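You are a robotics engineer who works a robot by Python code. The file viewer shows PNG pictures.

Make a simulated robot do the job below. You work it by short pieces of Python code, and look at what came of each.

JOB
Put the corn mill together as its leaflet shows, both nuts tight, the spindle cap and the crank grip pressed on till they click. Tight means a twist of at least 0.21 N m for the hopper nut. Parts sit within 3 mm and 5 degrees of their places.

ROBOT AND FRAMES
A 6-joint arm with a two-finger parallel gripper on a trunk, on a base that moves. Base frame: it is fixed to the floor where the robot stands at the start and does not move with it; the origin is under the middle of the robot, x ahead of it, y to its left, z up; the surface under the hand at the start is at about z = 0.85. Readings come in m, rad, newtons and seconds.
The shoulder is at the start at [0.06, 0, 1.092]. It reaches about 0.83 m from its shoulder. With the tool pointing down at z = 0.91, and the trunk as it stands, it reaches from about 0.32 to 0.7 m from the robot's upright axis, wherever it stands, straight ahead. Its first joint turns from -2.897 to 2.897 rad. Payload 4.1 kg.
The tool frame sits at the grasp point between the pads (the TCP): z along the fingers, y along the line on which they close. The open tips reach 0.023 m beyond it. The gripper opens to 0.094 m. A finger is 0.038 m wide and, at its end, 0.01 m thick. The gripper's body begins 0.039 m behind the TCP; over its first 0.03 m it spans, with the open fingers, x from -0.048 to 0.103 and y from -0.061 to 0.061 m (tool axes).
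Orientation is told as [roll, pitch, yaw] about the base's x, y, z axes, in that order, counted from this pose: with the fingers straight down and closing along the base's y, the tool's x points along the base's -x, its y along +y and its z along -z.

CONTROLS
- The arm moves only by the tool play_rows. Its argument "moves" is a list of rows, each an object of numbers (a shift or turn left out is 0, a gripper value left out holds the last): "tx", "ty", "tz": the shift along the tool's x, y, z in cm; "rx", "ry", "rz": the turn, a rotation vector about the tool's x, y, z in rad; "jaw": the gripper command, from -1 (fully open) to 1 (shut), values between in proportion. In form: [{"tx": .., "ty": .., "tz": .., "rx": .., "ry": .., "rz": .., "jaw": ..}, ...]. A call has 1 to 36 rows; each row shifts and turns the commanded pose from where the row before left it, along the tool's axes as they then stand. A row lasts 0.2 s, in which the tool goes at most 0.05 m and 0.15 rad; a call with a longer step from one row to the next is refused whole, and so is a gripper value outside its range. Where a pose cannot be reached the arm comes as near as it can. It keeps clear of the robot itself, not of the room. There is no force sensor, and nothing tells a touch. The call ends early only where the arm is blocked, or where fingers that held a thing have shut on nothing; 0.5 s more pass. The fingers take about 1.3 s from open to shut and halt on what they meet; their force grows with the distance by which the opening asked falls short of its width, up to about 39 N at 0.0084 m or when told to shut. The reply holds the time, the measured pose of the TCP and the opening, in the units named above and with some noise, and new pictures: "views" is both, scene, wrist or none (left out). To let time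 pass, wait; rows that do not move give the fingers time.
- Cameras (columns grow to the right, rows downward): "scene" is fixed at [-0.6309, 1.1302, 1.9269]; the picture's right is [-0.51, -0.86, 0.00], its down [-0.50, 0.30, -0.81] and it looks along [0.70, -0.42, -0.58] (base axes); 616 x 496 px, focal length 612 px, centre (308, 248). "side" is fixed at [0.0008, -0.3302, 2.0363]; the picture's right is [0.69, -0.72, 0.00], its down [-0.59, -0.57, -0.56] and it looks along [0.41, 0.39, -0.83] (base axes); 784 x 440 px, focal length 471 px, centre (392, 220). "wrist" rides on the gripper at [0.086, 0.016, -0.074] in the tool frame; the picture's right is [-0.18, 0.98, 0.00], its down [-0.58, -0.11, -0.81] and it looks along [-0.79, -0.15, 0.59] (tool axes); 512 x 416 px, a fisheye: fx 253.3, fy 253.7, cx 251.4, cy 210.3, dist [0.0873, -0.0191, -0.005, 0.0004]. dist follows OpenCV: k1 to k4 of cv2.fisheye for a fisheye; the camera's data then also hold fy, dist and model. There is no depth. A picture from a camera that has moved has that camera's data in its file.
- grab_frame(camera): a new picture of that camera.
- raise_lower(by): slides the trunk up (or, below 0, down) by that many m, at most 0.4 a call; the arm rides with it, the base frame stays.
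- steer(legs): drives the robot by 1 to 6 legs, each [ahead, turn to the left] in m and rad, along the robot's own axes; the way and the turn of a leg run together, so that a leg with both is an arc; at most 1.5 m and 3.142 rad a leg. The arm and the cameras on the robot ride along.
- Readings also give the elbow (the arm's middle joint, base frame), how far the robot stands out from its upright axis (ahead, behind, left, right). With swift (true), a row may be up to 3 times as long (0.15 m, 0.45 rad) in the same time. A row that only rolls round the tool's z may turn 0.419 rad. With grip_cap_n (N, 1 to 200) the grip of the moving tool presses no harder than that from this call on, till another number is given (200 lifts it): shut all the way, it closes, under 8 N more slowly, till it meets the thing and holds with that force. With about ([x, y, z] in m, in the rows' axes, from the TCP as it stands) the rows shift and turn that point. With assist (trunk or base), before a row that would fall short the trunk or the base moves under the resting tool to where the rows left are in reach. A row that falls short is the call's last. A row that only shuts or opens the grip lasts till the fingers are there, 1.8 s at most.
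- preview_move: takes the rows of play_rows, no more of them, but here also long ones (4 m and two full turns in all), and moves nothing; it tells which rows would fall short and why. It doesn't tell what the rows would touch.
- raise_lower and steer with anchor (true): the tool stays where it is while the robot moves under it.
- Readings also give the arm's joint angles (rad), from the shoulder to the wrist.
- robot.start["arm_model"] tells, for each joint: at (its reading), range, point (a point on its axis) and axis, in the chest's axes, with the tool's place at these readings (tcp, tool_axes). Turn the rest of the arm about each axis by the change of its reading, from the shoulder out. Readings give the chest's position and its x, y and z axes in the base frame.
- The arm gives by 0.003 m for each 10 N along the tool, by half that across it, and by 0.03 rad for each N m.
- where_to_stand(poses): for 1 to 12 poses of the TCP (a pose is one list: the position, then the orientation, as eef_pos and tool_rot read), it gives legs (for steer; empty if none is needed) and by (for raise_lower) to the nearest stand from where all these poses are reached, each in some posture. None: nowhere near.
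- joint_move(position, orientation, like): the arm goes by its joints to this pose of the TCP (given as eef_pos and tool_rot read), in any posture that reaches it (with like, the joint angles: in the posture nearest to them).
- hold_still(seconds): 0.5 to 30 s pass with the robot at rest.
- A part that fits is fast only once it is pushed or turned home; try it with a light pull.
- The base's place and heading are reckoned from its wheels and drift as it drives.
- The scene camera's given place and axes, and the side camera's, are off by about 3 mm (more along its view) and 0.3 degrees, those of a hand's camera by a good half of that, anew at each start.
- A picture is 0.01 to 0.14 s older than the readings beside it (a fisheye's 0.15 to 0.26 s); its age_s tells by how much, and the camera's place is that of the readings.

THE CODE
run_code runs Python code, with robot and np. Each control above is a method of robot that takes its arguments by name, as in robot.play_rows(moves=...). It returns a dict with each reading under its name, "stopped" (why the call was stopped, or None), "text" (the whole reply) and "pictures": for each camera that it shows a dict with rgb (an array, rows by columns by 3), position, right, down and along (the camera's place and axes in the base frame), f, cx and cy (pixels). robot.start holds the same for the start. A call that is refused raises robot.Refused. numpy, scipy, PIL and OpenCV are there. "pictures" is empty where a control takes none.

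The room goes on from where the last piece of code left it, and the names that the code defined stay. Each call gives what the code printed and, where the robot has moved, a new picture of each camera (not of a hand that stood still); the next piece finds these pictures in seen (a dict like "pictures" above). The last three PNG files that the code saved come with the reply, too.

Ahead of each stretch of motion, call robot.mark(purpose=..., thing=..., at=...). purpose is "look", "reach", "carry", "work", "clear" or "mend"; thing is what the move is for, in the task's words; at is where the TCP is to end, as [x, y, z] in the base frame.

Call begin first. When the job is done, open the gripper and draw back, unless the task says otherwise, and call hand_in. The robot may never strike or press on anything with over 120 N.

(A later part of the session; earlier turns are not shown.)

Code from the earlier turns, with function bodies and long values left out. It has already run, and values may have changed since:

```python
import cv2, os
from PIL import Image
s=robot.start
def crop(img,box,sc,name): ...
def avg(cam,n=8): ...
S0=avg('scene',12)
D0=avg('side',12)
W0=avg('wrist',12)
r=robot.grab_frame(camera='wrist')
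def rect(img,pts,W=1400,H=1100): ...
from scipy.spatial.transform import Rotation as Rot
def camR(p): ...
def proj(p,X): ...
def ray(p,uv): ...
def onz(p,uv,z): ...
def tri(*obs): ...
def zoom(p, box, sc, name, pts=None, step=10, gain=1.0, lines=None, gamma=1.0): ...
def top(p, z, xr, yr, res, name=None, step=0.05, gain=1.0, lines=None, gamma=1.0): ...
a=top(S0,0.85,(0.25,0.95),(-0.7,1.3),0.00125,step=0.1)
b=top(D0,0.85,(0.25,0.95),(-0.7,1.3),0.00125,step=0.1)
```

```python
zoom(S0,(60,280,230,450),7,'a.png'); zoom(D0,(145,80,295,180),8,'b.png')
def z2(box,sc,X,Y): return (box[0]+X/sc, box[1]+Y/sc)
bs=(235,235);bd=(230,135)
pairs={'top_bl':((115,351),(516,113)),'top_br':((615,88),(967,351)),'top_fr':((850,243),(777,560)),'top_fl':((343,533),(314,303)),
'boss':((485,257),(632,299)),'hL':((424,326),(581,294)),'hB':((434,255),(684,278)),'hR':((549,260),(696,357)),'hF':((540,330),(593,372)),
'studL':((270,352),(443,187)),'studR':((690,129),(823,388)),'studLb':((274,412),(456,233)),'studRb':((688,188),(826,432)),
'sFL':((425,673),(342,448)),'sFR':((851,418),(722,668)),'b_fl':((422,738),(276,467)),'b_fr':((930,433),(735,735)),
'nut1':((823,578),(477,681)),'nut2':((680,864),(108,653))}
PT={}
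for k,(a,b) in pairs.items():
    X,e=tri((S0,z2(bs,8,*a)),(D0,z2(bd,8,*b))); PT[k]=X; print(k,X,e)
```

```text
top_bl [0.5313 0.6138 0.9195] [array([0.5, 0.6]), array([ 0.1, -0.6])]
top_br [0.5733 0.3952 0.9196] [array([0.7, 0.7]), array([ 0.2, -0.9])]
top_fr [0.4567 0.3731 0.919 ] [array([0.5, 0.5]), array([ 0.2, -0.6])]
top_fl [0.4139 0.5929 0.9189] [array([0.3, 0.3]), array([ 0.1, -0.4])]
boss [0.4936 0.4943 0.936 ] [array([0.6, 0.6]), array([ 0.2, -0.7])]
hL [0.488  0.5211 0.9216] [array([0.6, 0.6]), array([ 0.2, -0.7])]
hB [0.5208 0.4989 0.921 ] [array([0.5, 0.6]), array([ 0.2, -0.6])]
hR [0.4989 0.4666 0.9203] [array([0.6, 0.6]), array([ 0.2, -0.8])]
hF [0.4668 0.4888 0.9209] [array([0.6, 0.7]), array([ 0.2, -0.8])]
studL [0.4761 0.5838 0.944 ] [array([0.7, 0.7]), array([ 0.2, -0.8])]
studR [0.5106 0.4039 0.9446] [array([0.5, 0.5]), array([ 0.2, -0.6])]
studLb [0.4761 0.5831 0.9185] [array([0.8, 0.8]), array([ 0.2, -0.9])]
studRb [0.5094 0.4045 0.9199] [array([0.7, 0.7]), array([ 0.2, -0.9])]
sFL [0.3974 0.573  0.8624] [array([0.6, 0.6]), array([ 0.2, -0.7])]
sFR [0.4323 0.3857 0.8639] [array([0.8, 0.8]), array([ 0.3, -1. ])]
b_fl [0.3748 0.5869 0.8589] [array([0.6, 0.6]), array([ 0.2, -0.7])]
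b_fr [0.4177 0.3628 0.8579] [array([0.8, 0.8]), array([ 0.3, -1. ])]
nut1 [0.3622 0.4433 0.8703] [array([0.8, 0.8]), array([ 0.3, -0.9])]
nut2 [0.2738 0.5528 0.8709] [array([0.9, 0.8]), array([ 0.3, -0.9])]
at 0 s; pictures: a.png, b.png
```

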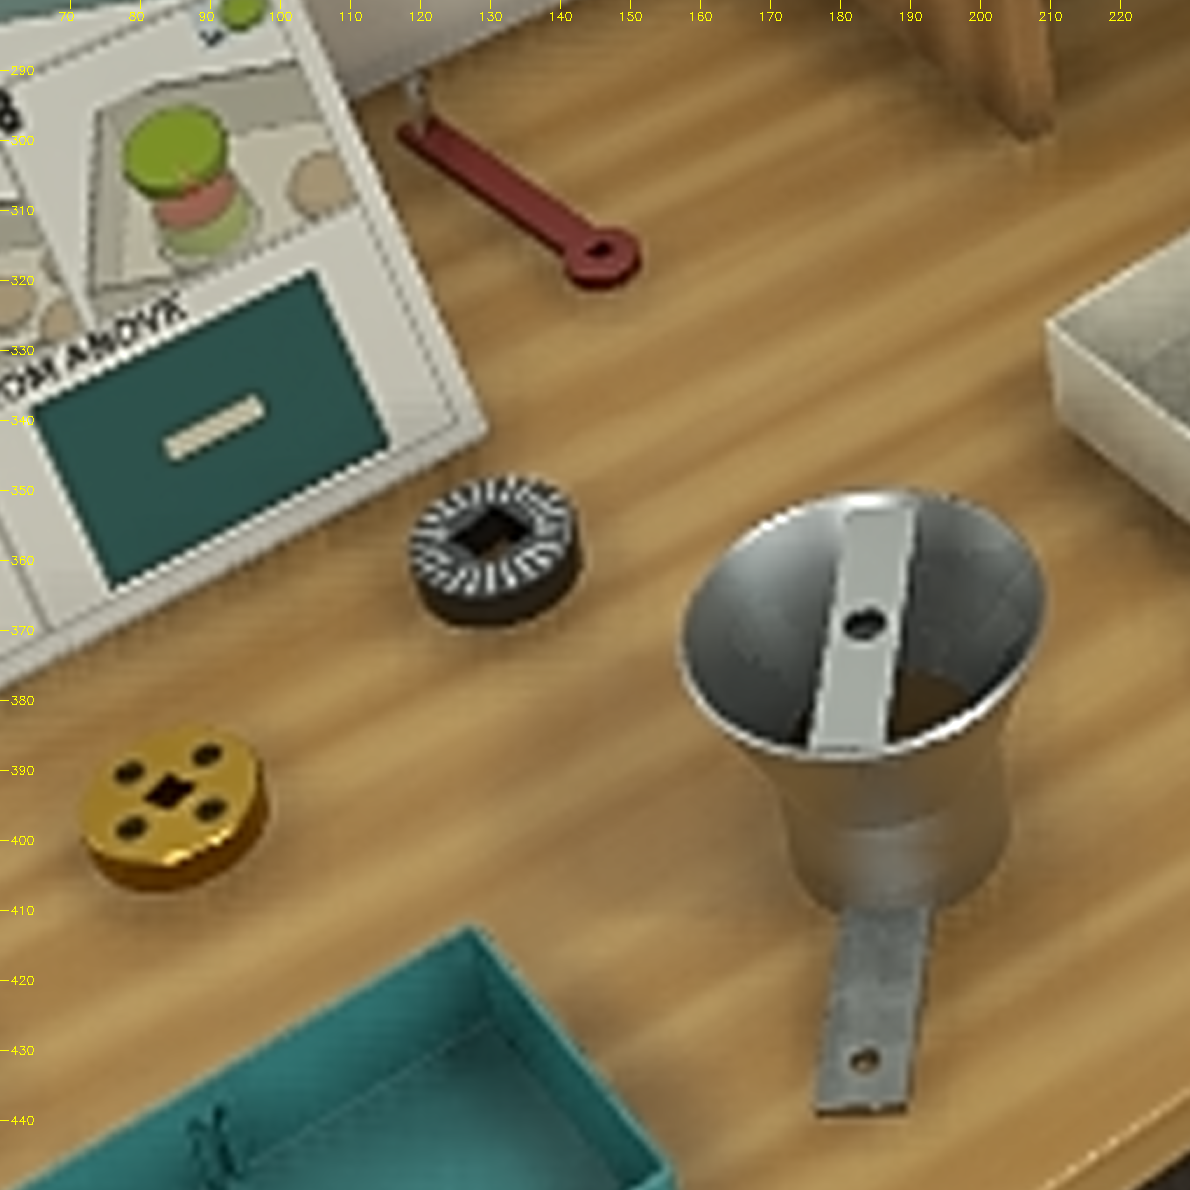

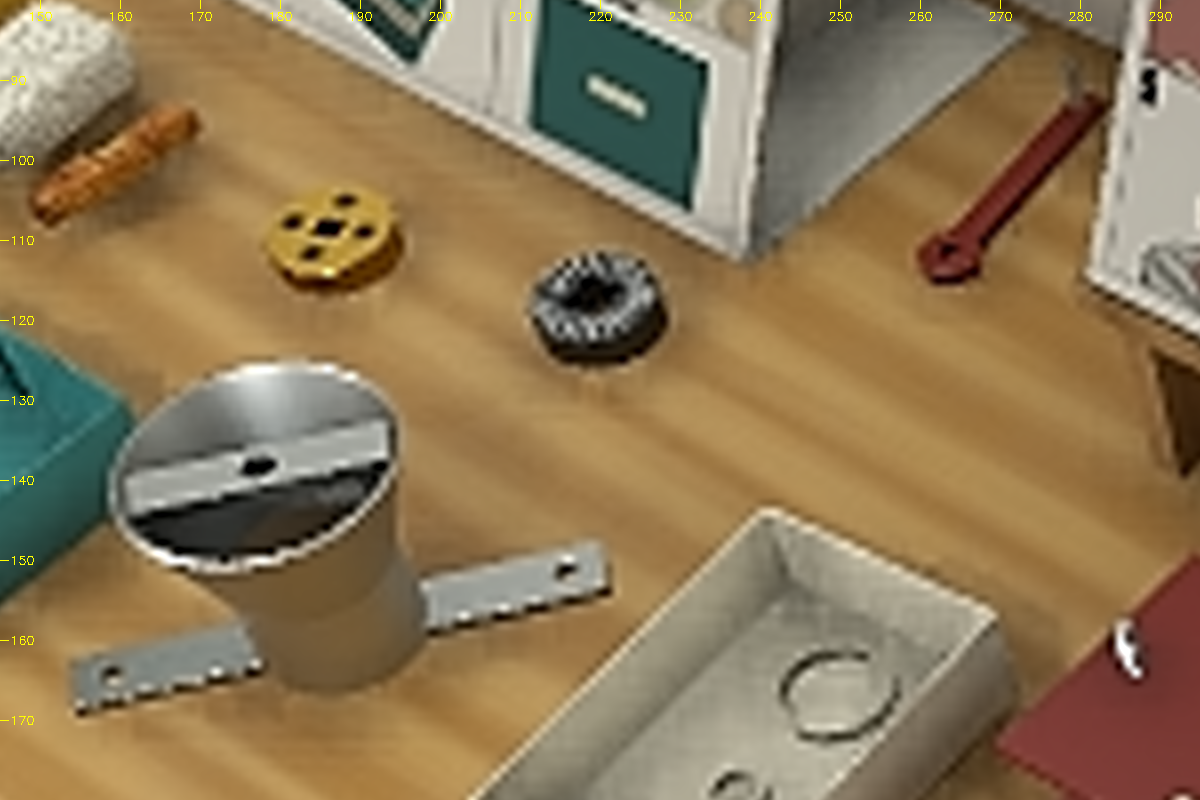

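```python
OBS={k:(z2(bs,8,*a),z2(bd,8,*b)) for k,(a,b) in pairs.items()}
bs2=(60,280);bd2=(145,80)
pairs2={'lower':((490,531),(594,295)),'upper':((169,791),(328,228)),'uh1':((129,772),(345,201)),'uh2':((206,755),(364,231)),'uh3':((210,809),(312,253)),'uh4':((131,828),(292,221)),
'hop':((865,624),(258,466)),'hopfootN':((864,1059),(111,675)),'crankhub':((602,249),(948,250)),'crankpin':((415,85),(1070,65)),'crankpinb':((422,130),(1085,103)),'lunchcorner':((489,430),(746,262)),'riserfoot':((1030,138),(1186,478)),'teal':((470,925),(133,415))}
for k,(a,b) in pairs2.items():
    OBS[k]=(z2(bs2,7,*a),z2(bd2,8,*b))
    X,e=tri((S0,OBS[k][0]),(D0,OBS[k][1])); PT[k]=X; print(k,X,e)
print(onz(D0,z2(bd2,8,567,571),0.859))
zoom(S0,(385,125,505,205),10,'a.png',gain=1.6); zoom(D0,(540,220,670,330),9,'b.png',gain=1.6)
print('grip',tri((S0,(407.5,163.5)),(D0,(564,237))))
print('spindle',tri((S0,(477,138.5)),(D0,(640,294))))
print('cap',onz(S0,(402.5,294.5),0.865))
```

```text
lower [0.4678 0.963  0.8724] [array([0.6, 0.7]), array([ 0.1, -0.6])]
upper [0.4104 1.0856 0.8711] [array([0.6, 0.7]), array([ 0.1, -0.6])]
uh1 [0.4249 1.0946 0.8714] [array([0.5, 0.6]), array([ 0.1, -0.5])]
uh2 [0.42   1.0717 0.8711] [array([0.5, 0.5]), array([ 0.1, -0.4])]
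uh3 [0.3964 1.0764 0.8712] [array([0.6, 0.6]), array([ 0.1, -0.5])]
uh4 [0.4011 1.0999 0.8718] [array([0.5, 0.6]), array([ 0.1, -0.5])]
hop [0.2884 0.8893 0.9516] [array([0.6, 0.6]), array([ 0.1, -0.6])]
hopfootN [0.2075 0.9322 0.8606] [array([0.9, 0.9]), array([ 0.2, -0.8])]
crankhub [0.5968 0.882  0.8638] [array([0.4, 0.4]), array([ 0.1, -0.4])]
crankpin [0.6989 0.9175 0.8849] [array([0.3, 0.3]), array([ 0. , -0.3])]
crankpinb [0.7021 0.9182 0.8605] [array([0.3, 0.3]), array([ 0. , -0.3])]
lunchcorner [0.5318 0.9462 0.8585] [array([0.3, 0.4]), array([ 0.1, -0.4])]
riserfoot [0.5924 0.7144 0.8456] [array([0.8, 0.9]), array([ 0.2, -0.9])]
teal [0.2857 1.0214 0.8936] [array([1.5, 1.7]), array([ 0.3, -1.4])]
[0.3684 0.845  0.859 ]
grip (array([ 0.8662, -0.1836,  0.8915]), [array([0.7, 0.7]), array([ 0.3, -1.2])])
spindle (array([ 0.7882, -0.4224,  0.9678]), [array([-0.6, -0.6]), array([-0.3,  1.1])])
cap [0.325  0.2623 0.865 ]
at 0 s; pictures: a.png, b.png
```

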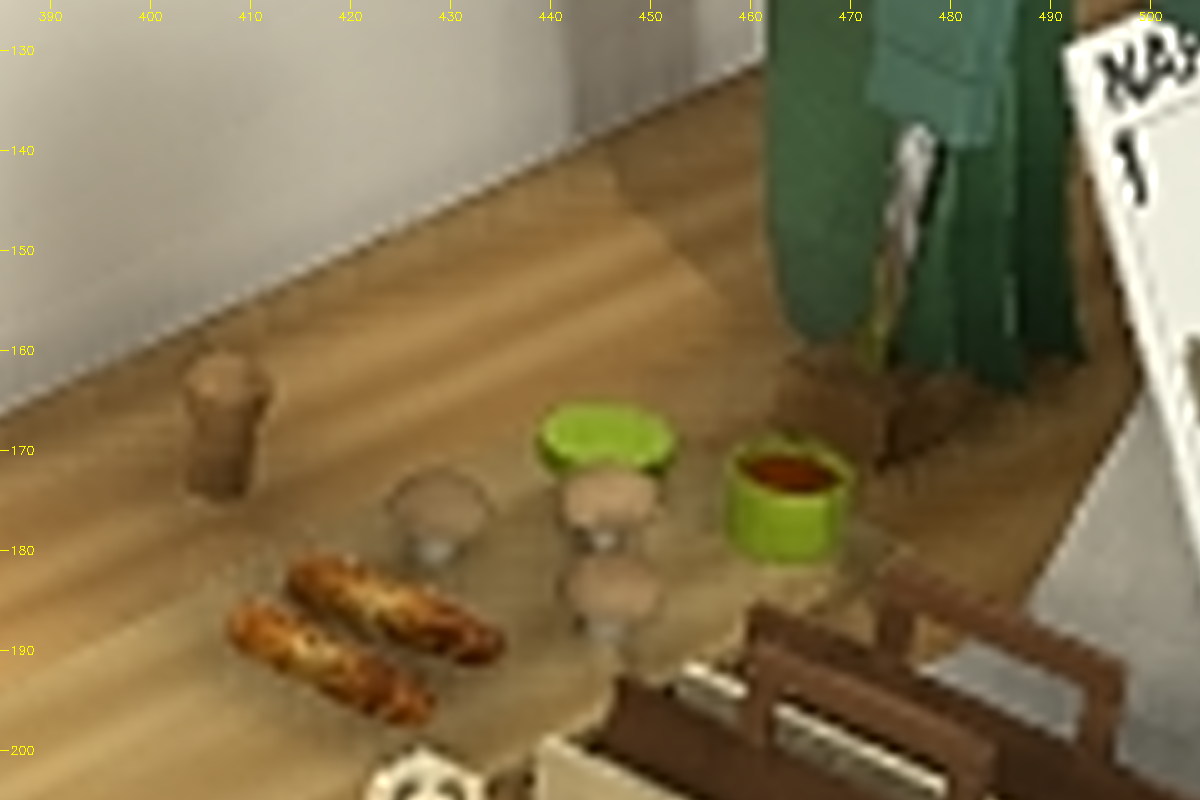

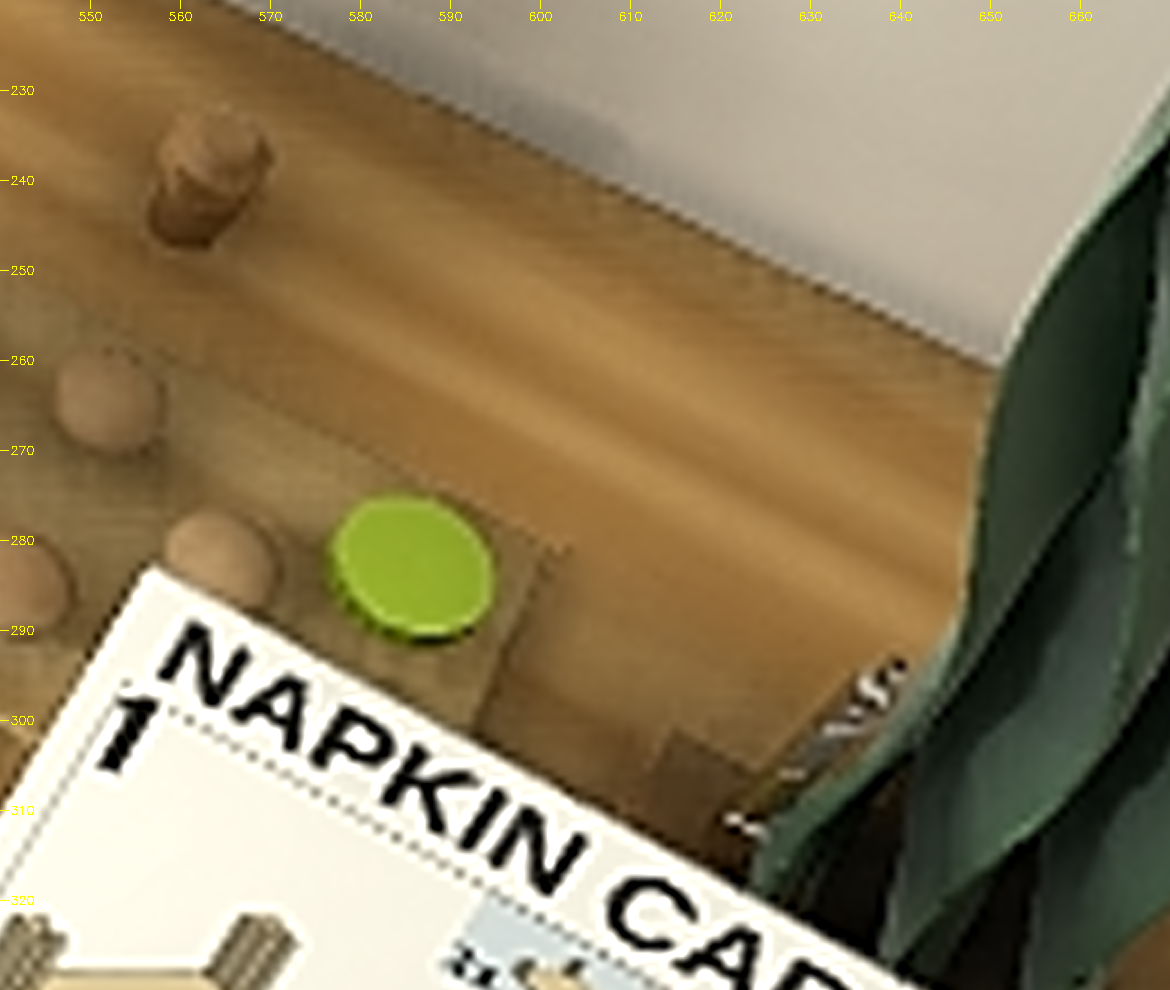

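```python
print('napkin TL',tri((S0,(491.7,129.8)),(D0,(556.6,282.7))))
print('napkin BL',tri((S0,(515,219)),(D0,(502,376))))
print('corn TL',tri((S0,(159.2,158)),(D0,(298,19))))
print('corn TR',tri((S0,(288,113)),(D0,(420,69))))
print('corn BR',tri((S0,(323.5,212)),(D0,(390,168.5))))
print('corn BL',tri((S0,(202.7,269.5)),(D0,(281,115))))
print('lunch TR',tri((S0,(80,230)),(D0,(250,29))))
print('wall',onz(S0,(385,166.5),.853),onz(S0,(460,132),.853),onz(S0,(112,293),.853),onz(D0,(650,261),.853),onz(D0,(565,220),.853))
zoom(S0,(430,10,616,230),5,'a.png',gain=1.6); zoom(D0,(560,150,784,440),4,'b.png',gain=1.6)
zoom(W0,(0,100,200,350),5,'c.png',gain=1.8)
```

```text
napkin TL (array([ 0.585 , -0.2647,  1.1149]), [array([0.7, 0.6]), array([ 0.3, -1.3])])
napkin BL (array([ 0.4388, -0.2892,  0.8558]), [array([1.8, 1.2]), array([ 0.7, -2.7])])
corn TL (array([0.7221, 0.7485, 1.2256]), [array([0.3, 0.5]), array([ 0. , -0.5])])
corn TR (array([0.8025, 0.3388, 1.2243]), [array([0.2, 0.3]), array([ 0.1, -0.3])])
corn BR (array([0.6548, 0.3089, 0.9642]), [array([-0.2, -0.2]), array([-0.1,  0.3])])
corn BL (array([0.5746, 0.7229, 0.9652]), [array([0.5, 0.6]), array([ 0.1, -0.6])])
lunch TR (array([0.6813, 0.9747, 1.1107]), [array([1. , 1.3]), array([ 0.1, -1.2])])
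wall [ 0.9518 -0.1478  0.853 ] [ 1.0339 -0.5898  0.853 ] [0.7479 0.9293 0.853 ] [ 0.9921 -0.4022  0.853 ] [ 0.9457 -0.1492  0.853 ]
at 0 s; pictures: a.png, b.png, c.png
```

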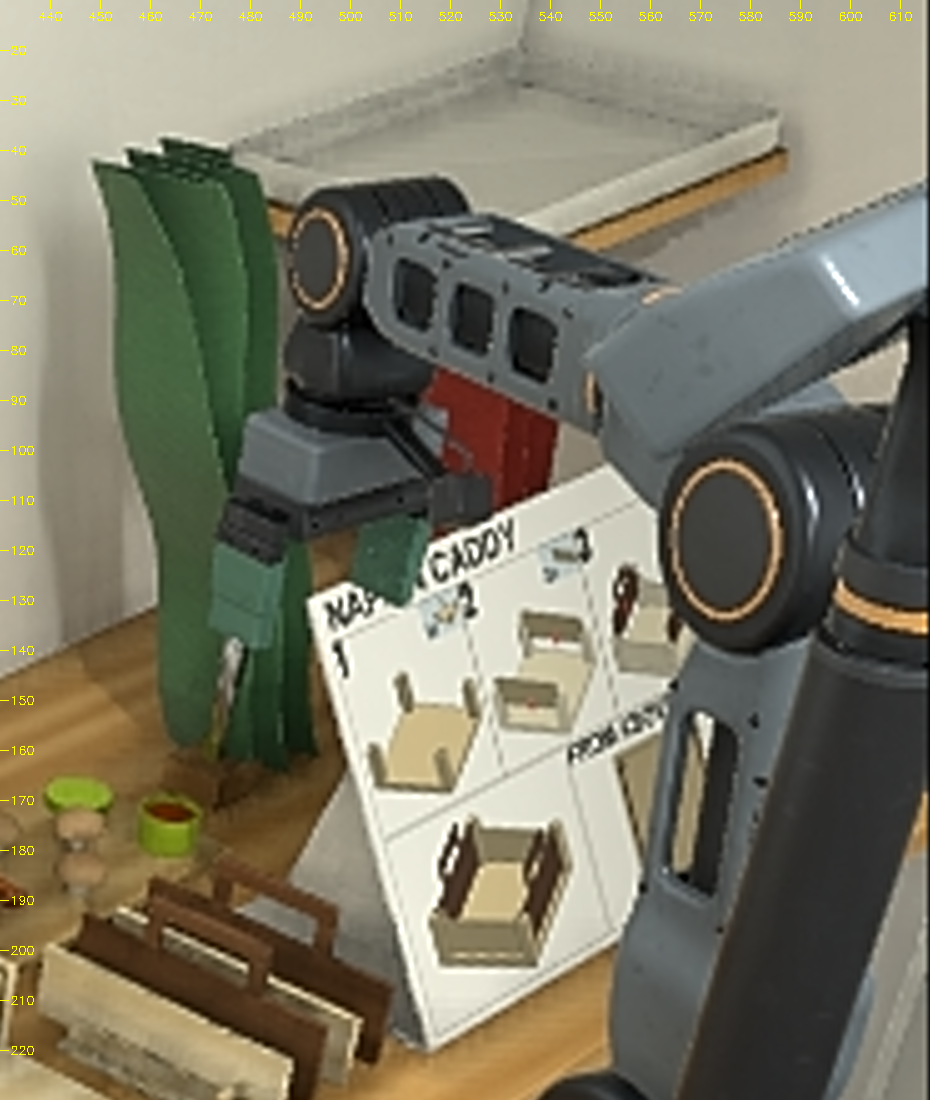

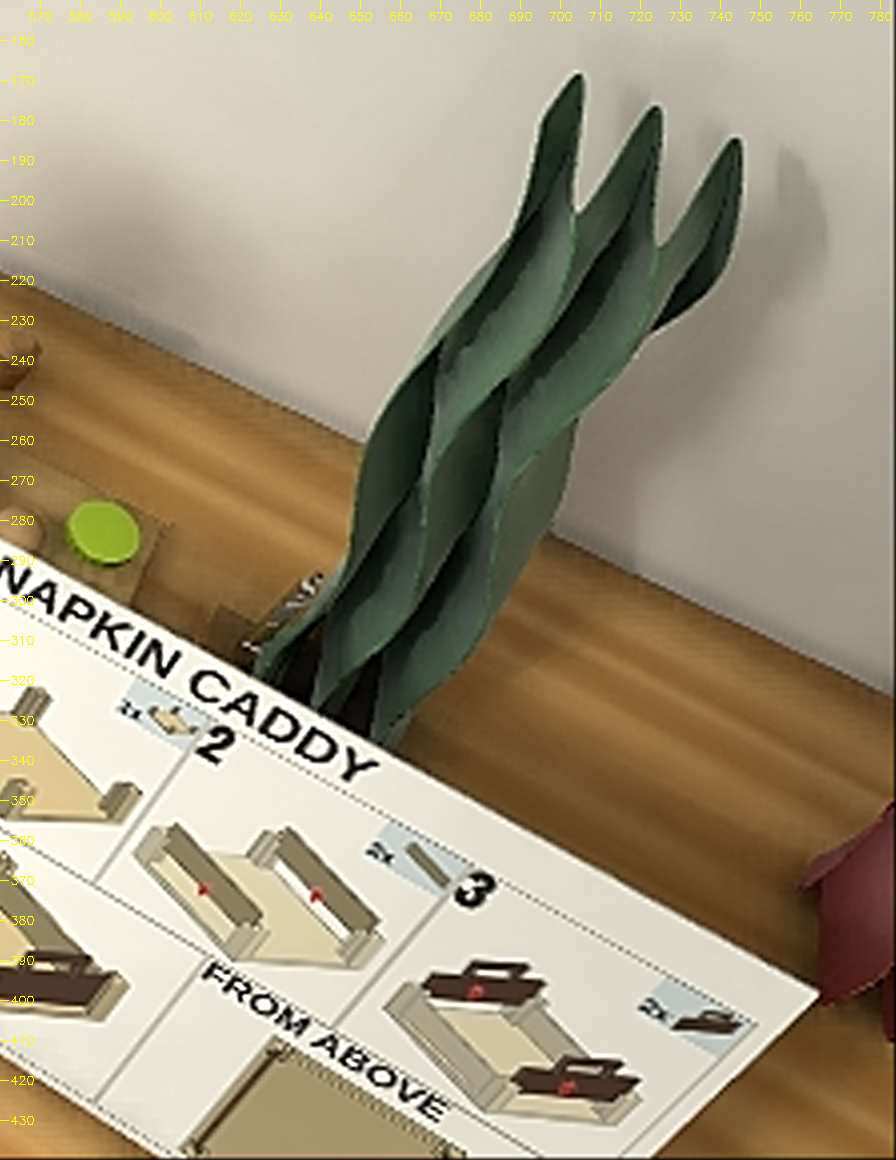

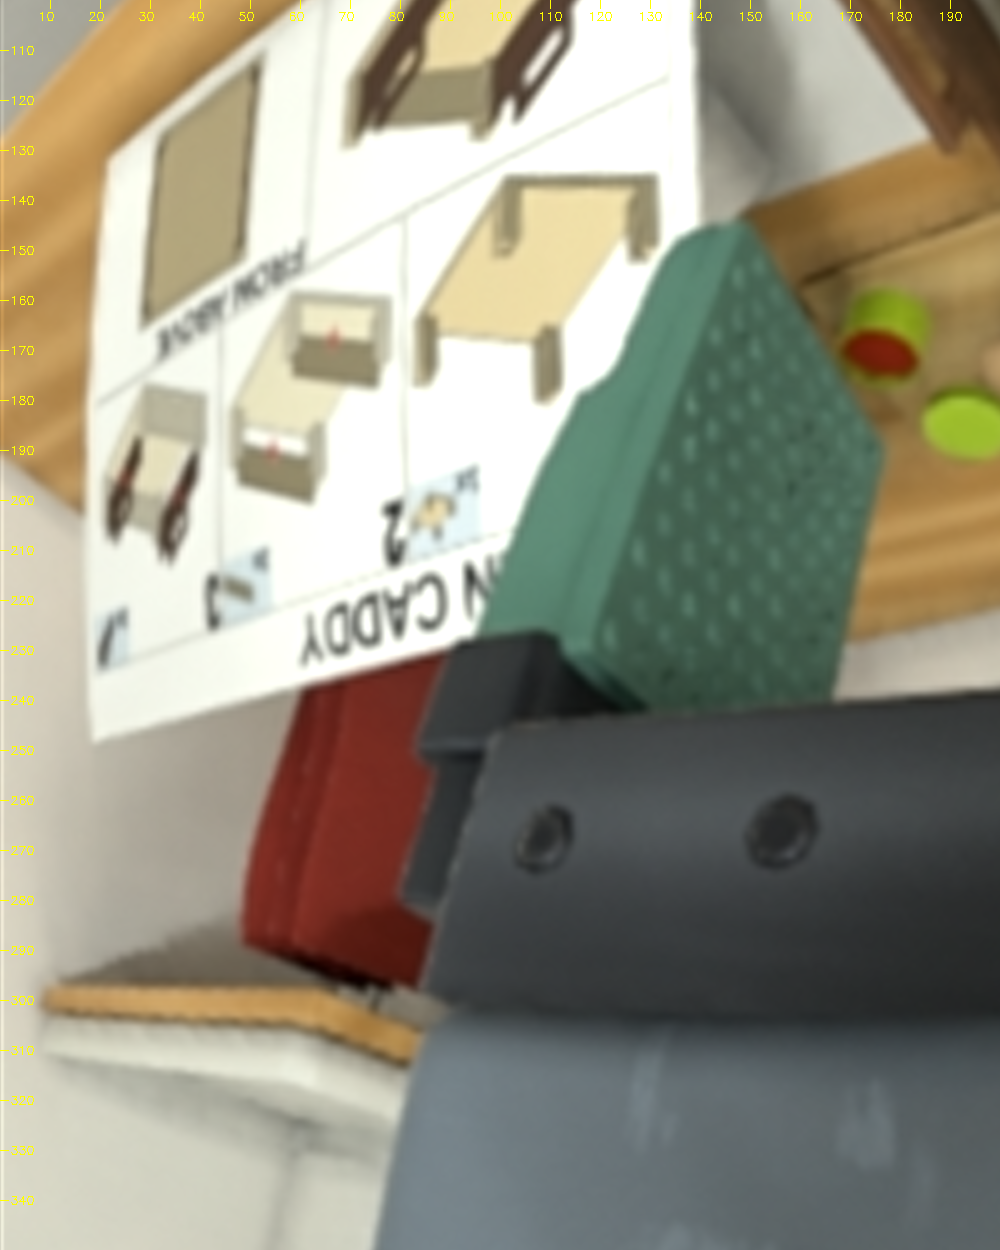

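```python
print('tip1',tri((S0,(448.7,42)),(D0,(704.5,168.5))))
print('tip2',tri((S0,(455.5,39.7)),(D0,(724,176.5))))
print('tip3',tri((S0,(462.3,37.5)),(D0,(744,184.5))))
for uv in [(465,159),(478,162),(486,164),(493,161)]: print(uv,onz(S0,uv,.853))
print('block',onz(S0,(473,171.5),.853),onz(S0,(462.5,166.5),.853),onz(S0,(482,166),.853))
print('blocktop',tri((S0,(464,160.5)),(D0,(615.5,301))))
print('spindle base',tri((S0,(472.7,161.5)),(D0,(623,311))))
print('spindle top',tri((S0,(477.5,137)),(D0,(640,293.5))))
# robot's footprint
zoom(S0,(380,200,616,496),4,'a.png',gain=2.2); zoom(D0,(0,140,420,440),3,'b.png',gain=1.8)
am=robot.start['arm_model']
```

```text
tip1 (array([ 0.9188, -0.3532,  1.284 ]), [array([0.3, 0.5]), array([ 0.3, -0.9])])
tip2 (array([ 0.9269, -0.3913,  1.2833]), [array([0.4, 0.6]), array([ 0.4, -1.1])])
tip3 (array([ 0.9347, -0.4293,  1.2829]), [array([0.4, 0.6]), array([ 0.4, -1.1])])
(465, 159) [ 0.8448 -0.4429  0.853 ]
(478, 162) [ 0.8017 -0.4679  0.853 ]
(486, 164) [ 0.7746 -0.4822  0.853 ]
(493, 161) [ 0.7788 -0.5219  0.853 ]
block [ 0.7562 -0.4     0.853 ] [ 0.8048 -0.3936  0.853 ] [ 0.7706 -0.4583  0.853 ]
blocktop (array([ 0.796 , -0.3908,  0.88  ]), [array([0.6, 0.6]), array([ 0.3, -1.2])])
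spindle base (array([ 0.7841, -0.4205,  0.8754]), [array([0.1, 0.1]), array([ 0. , -0.2])])
spindle top (array([ 0.785 , -0.421 ,  0.9748]), [array([-0.4, -0.4]), array([-0.2,  0.9])])
at 0 s; pictures: a.png, b.png
```

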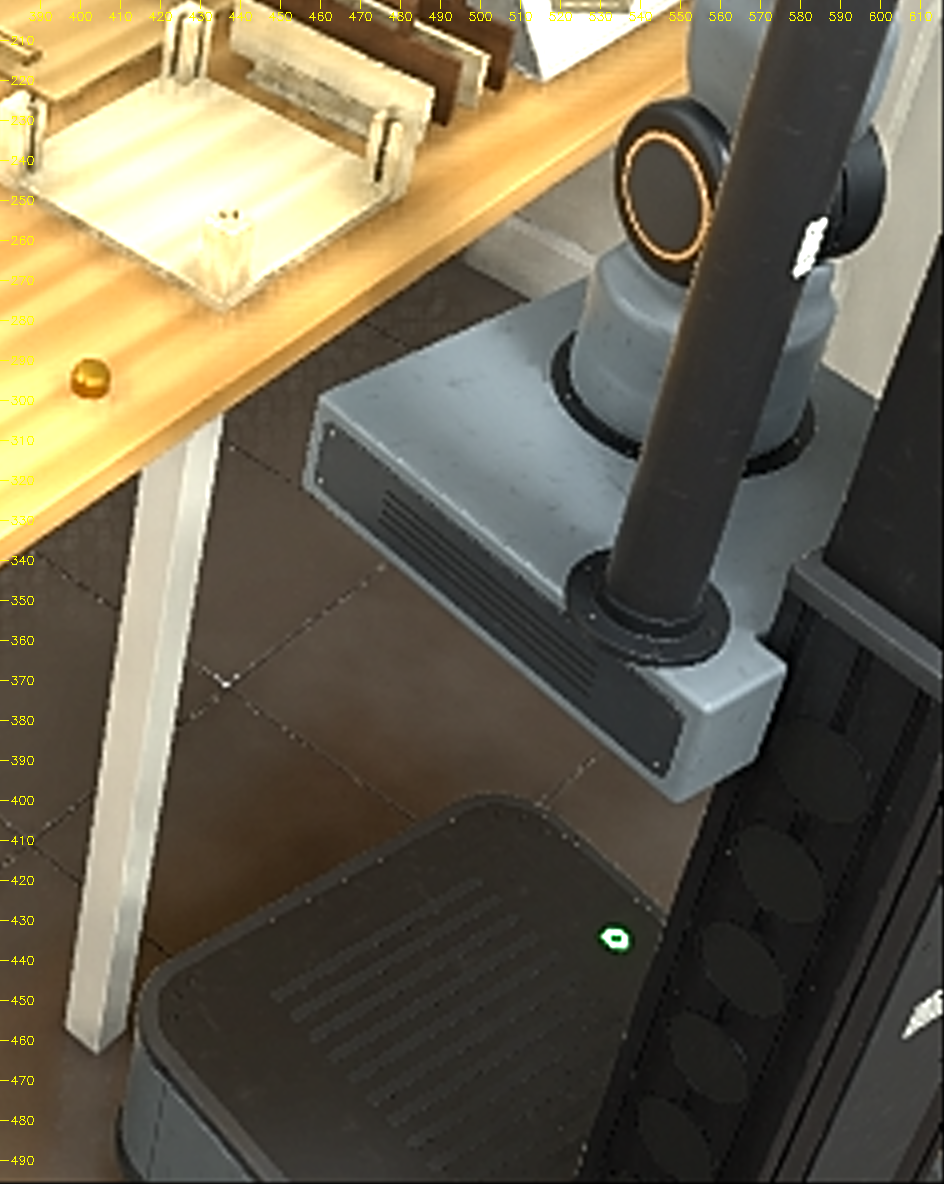

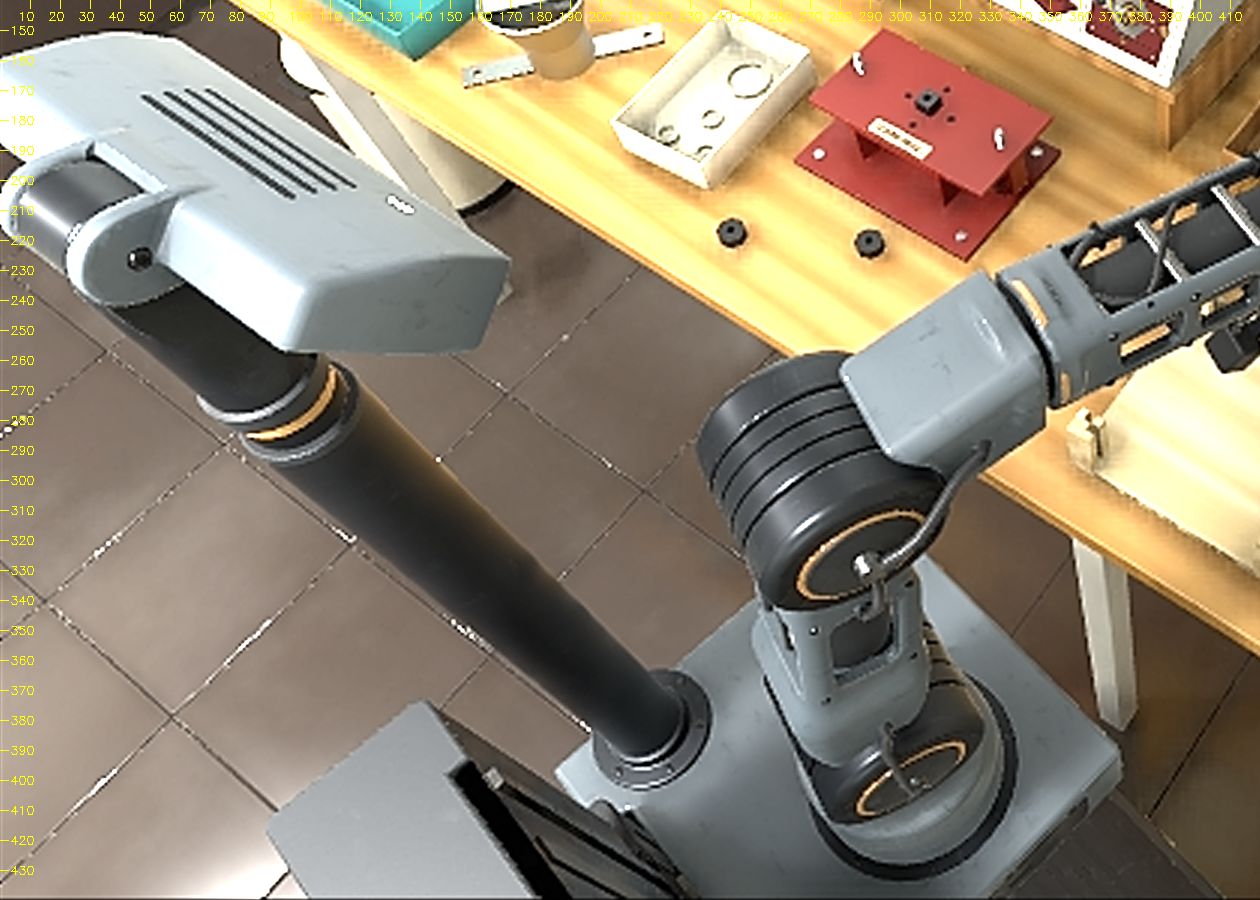

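```python
TH=np.radians(10.85)
RT=Rot.from_euler('z',TH).as_matrix()   # table axes in base frame
def toT(X): return np.asarray(X)@RT
def frT(X): return np.asarray(X)@RT.T
print('edge',toT(onz(S0,(380,335),.853)),toT(onz(S0,(550,215),.853)),toT(onz(D0,(420,352),.853)),toT(onz(D0,(80,140),.853)),toT(onz(D0,(50,120),.853)))
print('leg foot',[toT(onz(S0,uv,0)) for uv in [(396.5,456.5),(404,463.5),(411.5,458.5)]],[toT(onz(D0,uv,0)) for uv in [(366,378),(373,383.5),(379,377)]])
print('plat FL top',tri((S0,(460,299)),(D0,(270,313)))[0])
print('plat RL top',tri((S0,(556,377)),(D0,(185,397))))
print('mast base',tri((S0,(545,350)),(D0,(217,383))))
for z in (0.93,):
  print('plat',onz(S0,(460,299),z),onz(S0,(556,377),z),onz(D0,(374,389),z),onz(D0,(185,397),z))
for z in (0.85,0.86,0.87): print('plat bottom',onz(S0,(456,321),z),onz(S0,(549,400),z))
for z in (0.2,0.25,0.3,0.35):
  print('base top',z,[onz(S0,uv,z)[:2] for uv in [(415,458),(415,447),(424,438),(494,400),(505,398),(515,402),(445,490)]])
for k in PT: print(k,toT(PT[k]))
zoom(D0,(0,0,784,440),2,'a.png',gain=1.5,step=50); zoom(S0,(0,0,616,496),2,'b.png',gain=1.8,step=50)
```

```text
edge [0.3103 0.3468 0.853 ] [ 0.3239 -0.4784  0.853 ] [ 0.3114 -0.1667  0.853 ] [0.3069 1.195  0.853 ] [0.3103 1.3676 0.853 ]
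leg foot [array([0.4047, 0.0707, 0.    ]), array([0.3669, 0.0727, 0.    ]), array([0.3626, 0.0362, 0.    ])] [array([0.3584, 0.0813, 0.    ]), array([0.3558, 0.0434, 0.    ]), array([0.3921, 0.0373, 0.    ])]
plat FL top [0.1427 0.2181 0.9492]
plat RL top (array([-0.1262,  0.1976,  0.9265]), [array([2.3, 1.2]), array([ 1.2, -2.2])])
mast base (array([-0.0602,  0.1655,  0.9369]), [array([0.8, 0.4]), array([ 0.4, -0.8])])
plat [0.1787 0.2027 0.93  ] [-0.1231  0.2025  0.93  ] [ 0.1787 -0.1016  0.93  ] [-0.1304  0.1936  0.93  ]
plat bottom [0.1829 0.1973 0.85  ] [-0.1215  0.196   0.85  ]
plat bottom [0.1754 0.2059 0.86  ] [-0.1262  0.2046  0.86  ]
plat bottom [0.1678 0.2146 0.87  ] [-0.1309  0.2133  0.87  ]
base top 0.2 [array([0.2432, 0.1993]), array([0.2766, 0.1723]), array([0.2892, 0.1234]), array([ 0.2875, -0.1982]), array([ 0.2739, -0.2389]), array([ 0.2422, -0.2562]), array([0.1041, 0.1926])]
base top 0.25 [array([0.2179, 0.2263]), array([0.2503, 0.2001]), array([0.2625, 0.1526]), array([ 0.2609, -0.1597]), array([ 0.2477, -0.1993]), array([ 0.2169, -0.216 ]), array([0.0828, 0.2197])]
base top 0.3 [array([0.1926, 0.2532]), array([0.224 , 0.2278]), array([0.2359, 0.1817]), array([ 0.2343, -0.1213]), array([ 0.2215, -0.1596]), array([ 0.1916, -0.1759]), array([0.0616, 0.2469])]
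base top 0.35 [array([0.1673, 0.2802]), array([0.1978, 0.2555]), array([0.2093, 0.2109]), array([ 0.2077, -0.0828]), array([ 0.1953, -0.12  ]), array([ 0.1664, -0.1357]), array([0.0403, 0.274 ])]
top_bl [0.6373 0.5028 0.9195]
top_br [0.6374 0.2803 0.9196]
top_fr [0.5188 0.2805 0.919 ]
top_fl [0.5181 0.5044 0.9189]
boss [0.5778 0.3926 0.936 ]
hL [0.5773 0.4199 0.9216]
hB [0.6054 0.392  0.921 ]
hR [0.5778 0.3643 0.9203]
hF [0.5505 0.3922 0.9209]
studL [0.5775 0.4838 0.944 ]
studR [0.5775 0.3006 0.9446]
studLb [0.5773 0.4831 0.9185]
studRb [0.5765 0.3014 0.9199]
sFL [0.4982 0.4879 0.8624]
sFR [0.4971 0.2975 0.8639]
b_fl [0.4785 0.5058 0.8589]
b_fr [0.4785 0.2777 0.8579]
nut1 [0.4391 0.3672 0.8703]
nut2 [0.3729 0.4913 0.8709]
lower [0.6408 0.8577 0.8724]
upper [0.6074 0.9889 0.8711]
uh1 [0.6233 0.9951 0.8714]
uh2 [0.6142 0.9735 0.8711]
uh3 [0.592  0.9826 0.8712]
uh4 [0.601  1.0047 0.8718]
hop [0.4506 0.8192 0.9516]
hopfootN [0.3793 0.8765 0.8606]
crankhub [0.7522 0.7539 0.8638]
crankpin [0.8591 0.7695 0.8849]
crankpinb [0.8624 0.7696 0.8605]
lunchcorner [0.7004 0.8291 0.8585]
riserfoot [0.7163 0.5901 0.8456]
teal [0.4728 0.9493 0.8936]
at 0 s; pictures: a.png, b.png
```

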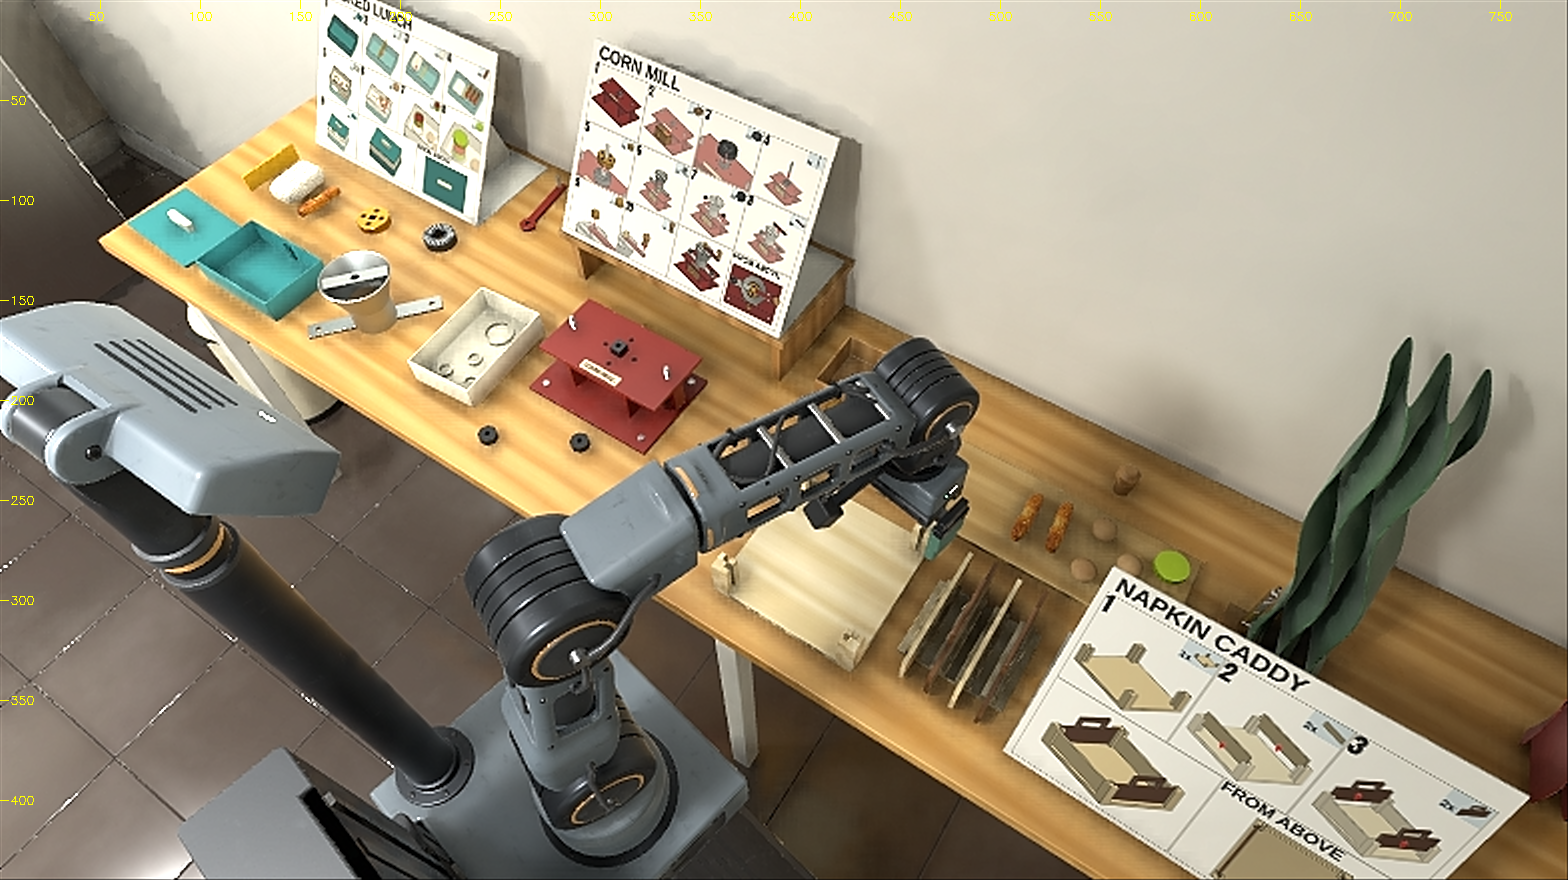

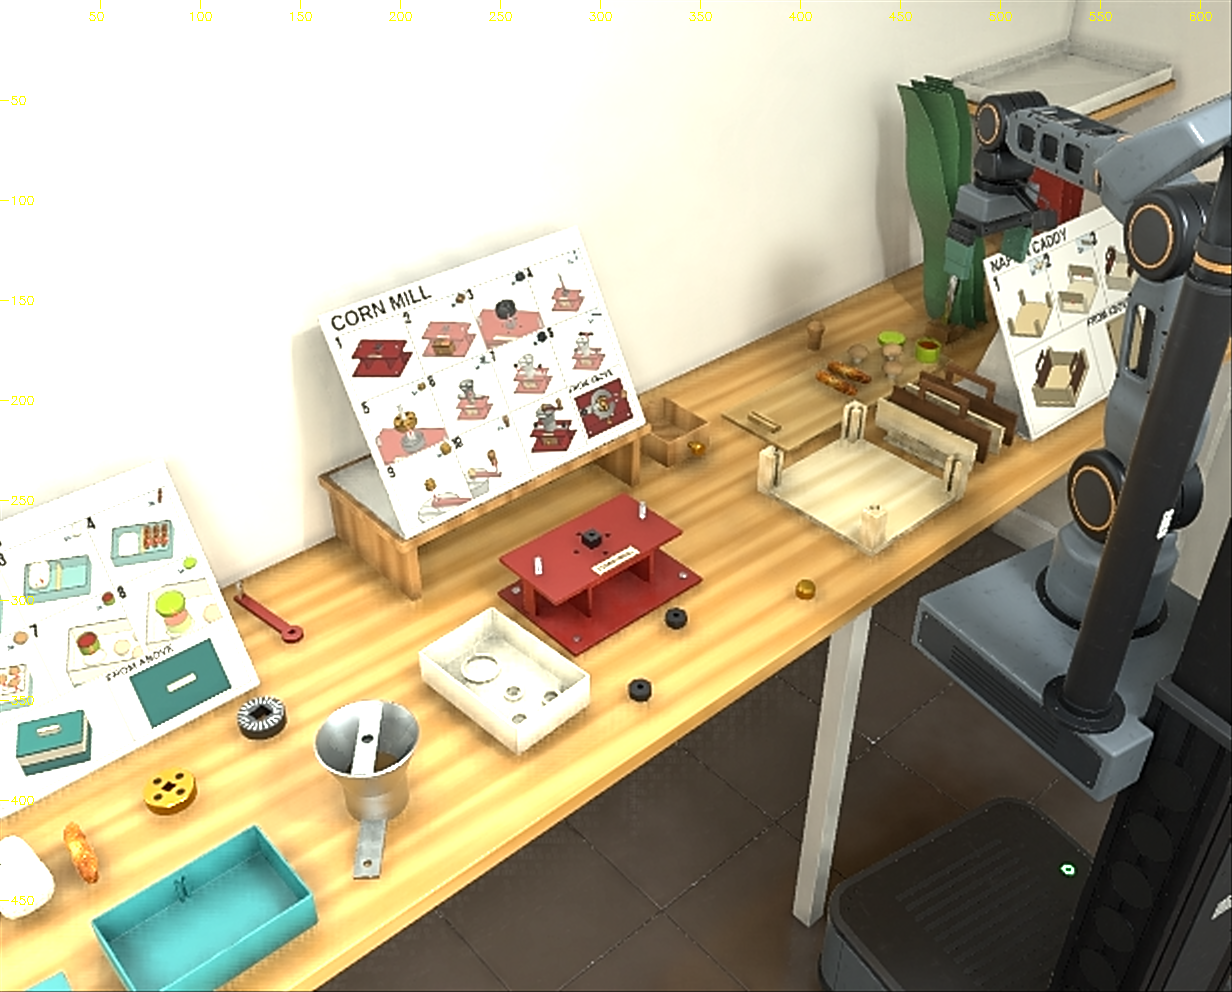

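```python
for i in range(4):
    r=robot.grab_frame(camera='wrist'); p=r['pictures']['wrist']; print(list(r.keys()),p['position'],p['along'],p['right'])
R0=np.diag([-1.,1,-1])
def rpy2R(rpy): return Rot.from_euler('xyz',rpy).as_matrix()@R0
def R2rpy(R): return Rot.from_matrix(R@R0).as_euler('xyz')
def boxl(x0,x1,y0,y1,z0,z1):
    a=[[x0,y0],[x1,y0],[x1,y1],[x0,y1],[x0,y0]]
    L=[np.array([q+[z0] for q in a]),np.array([q+[z1] for q in a])]
    L+=[np.array([q+[z0],q+[z1]]) for q in a[:4]]
    return L
def dens(L,n=12): 
    L=np.asarray(L,float); return np.vstack([np.linspace(L[i],L[i+1],n) for i in range(len(L)-1)])
P=np.array(s['eef_pos']);R=rpy2R(s['tool_rot'])
G=boxl(-.019,.019,.047,.057,-.03,.023)+boxl(-.019,.019,-.057,-.047,-.03,.023)+boxl(-.048,.103,-.061,.061,-.069,-.039)
a=zoom(S0,(460,40,540,145),9,None,gain=1.8,lines=[proj(S0,dens(L)@R.T+P) for L in G]);b=zoom(S0,(460,40,540,145),9,None,gain=1.8)
Image.fromarray(np.hstack([a,b])).save('a.png')
a=zoom(D0,(395,160,500,290),7,None,gain=1.8,lines=[proj(D0,dens(L)@R.T+P) for L in G]);b=zoom(D0,(395,160,500,290),7,None,gain=1.8,gamma=.8)
Image.fromarray(np.hstack([a,b])).save('b.png')
zoom(W0,(0,0,512,416),2.5,'c.png',gain=1.8,step=50,lines=[proj(W0,dens(L)@R.T+P) for L in G[:12]])
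print((W0['position']-P)@R, camR(W0)@R)
```

```text
['stopped', 'text', 'taken', 'pictures'] [ 0.3331 -0.0731  1.3097] [ 0.7913 -0.1488 -0.593 ] [ 0.1844  0.9829 -0.0005]
['stopped', 'text', 'taken', 'pictures'] [ 0.3331 -0.0731  1.3097] [ 0.7913 -0.1488 -0.593 ] [ 0.1844  0.9829 -0.0005]
['stopped', 'text', 'taken', 'pictures'] [ 0.3331 -0.0731  1.3097] [ 0.7913 -0.1488 -0.593 ] [ 0.1844  0.9829 -0.0005]
['stopped', 'text', 'taken', 'pictures'] [ 0.3331 -0.0731  1.3097] [ 0.7913 -0.1488 -0.593 ] [ 0.1844  0.9829 -0.0005]
[ 0.0884  0.0147 -0.0739] [[-0.1834  0.983   0.0013]
 [-0.5822 -0.1075 -0.8059]
 [-0.7921 -0.1486  0.5921]]
at 0 s; pictures: a.png, b.png, c.png
```

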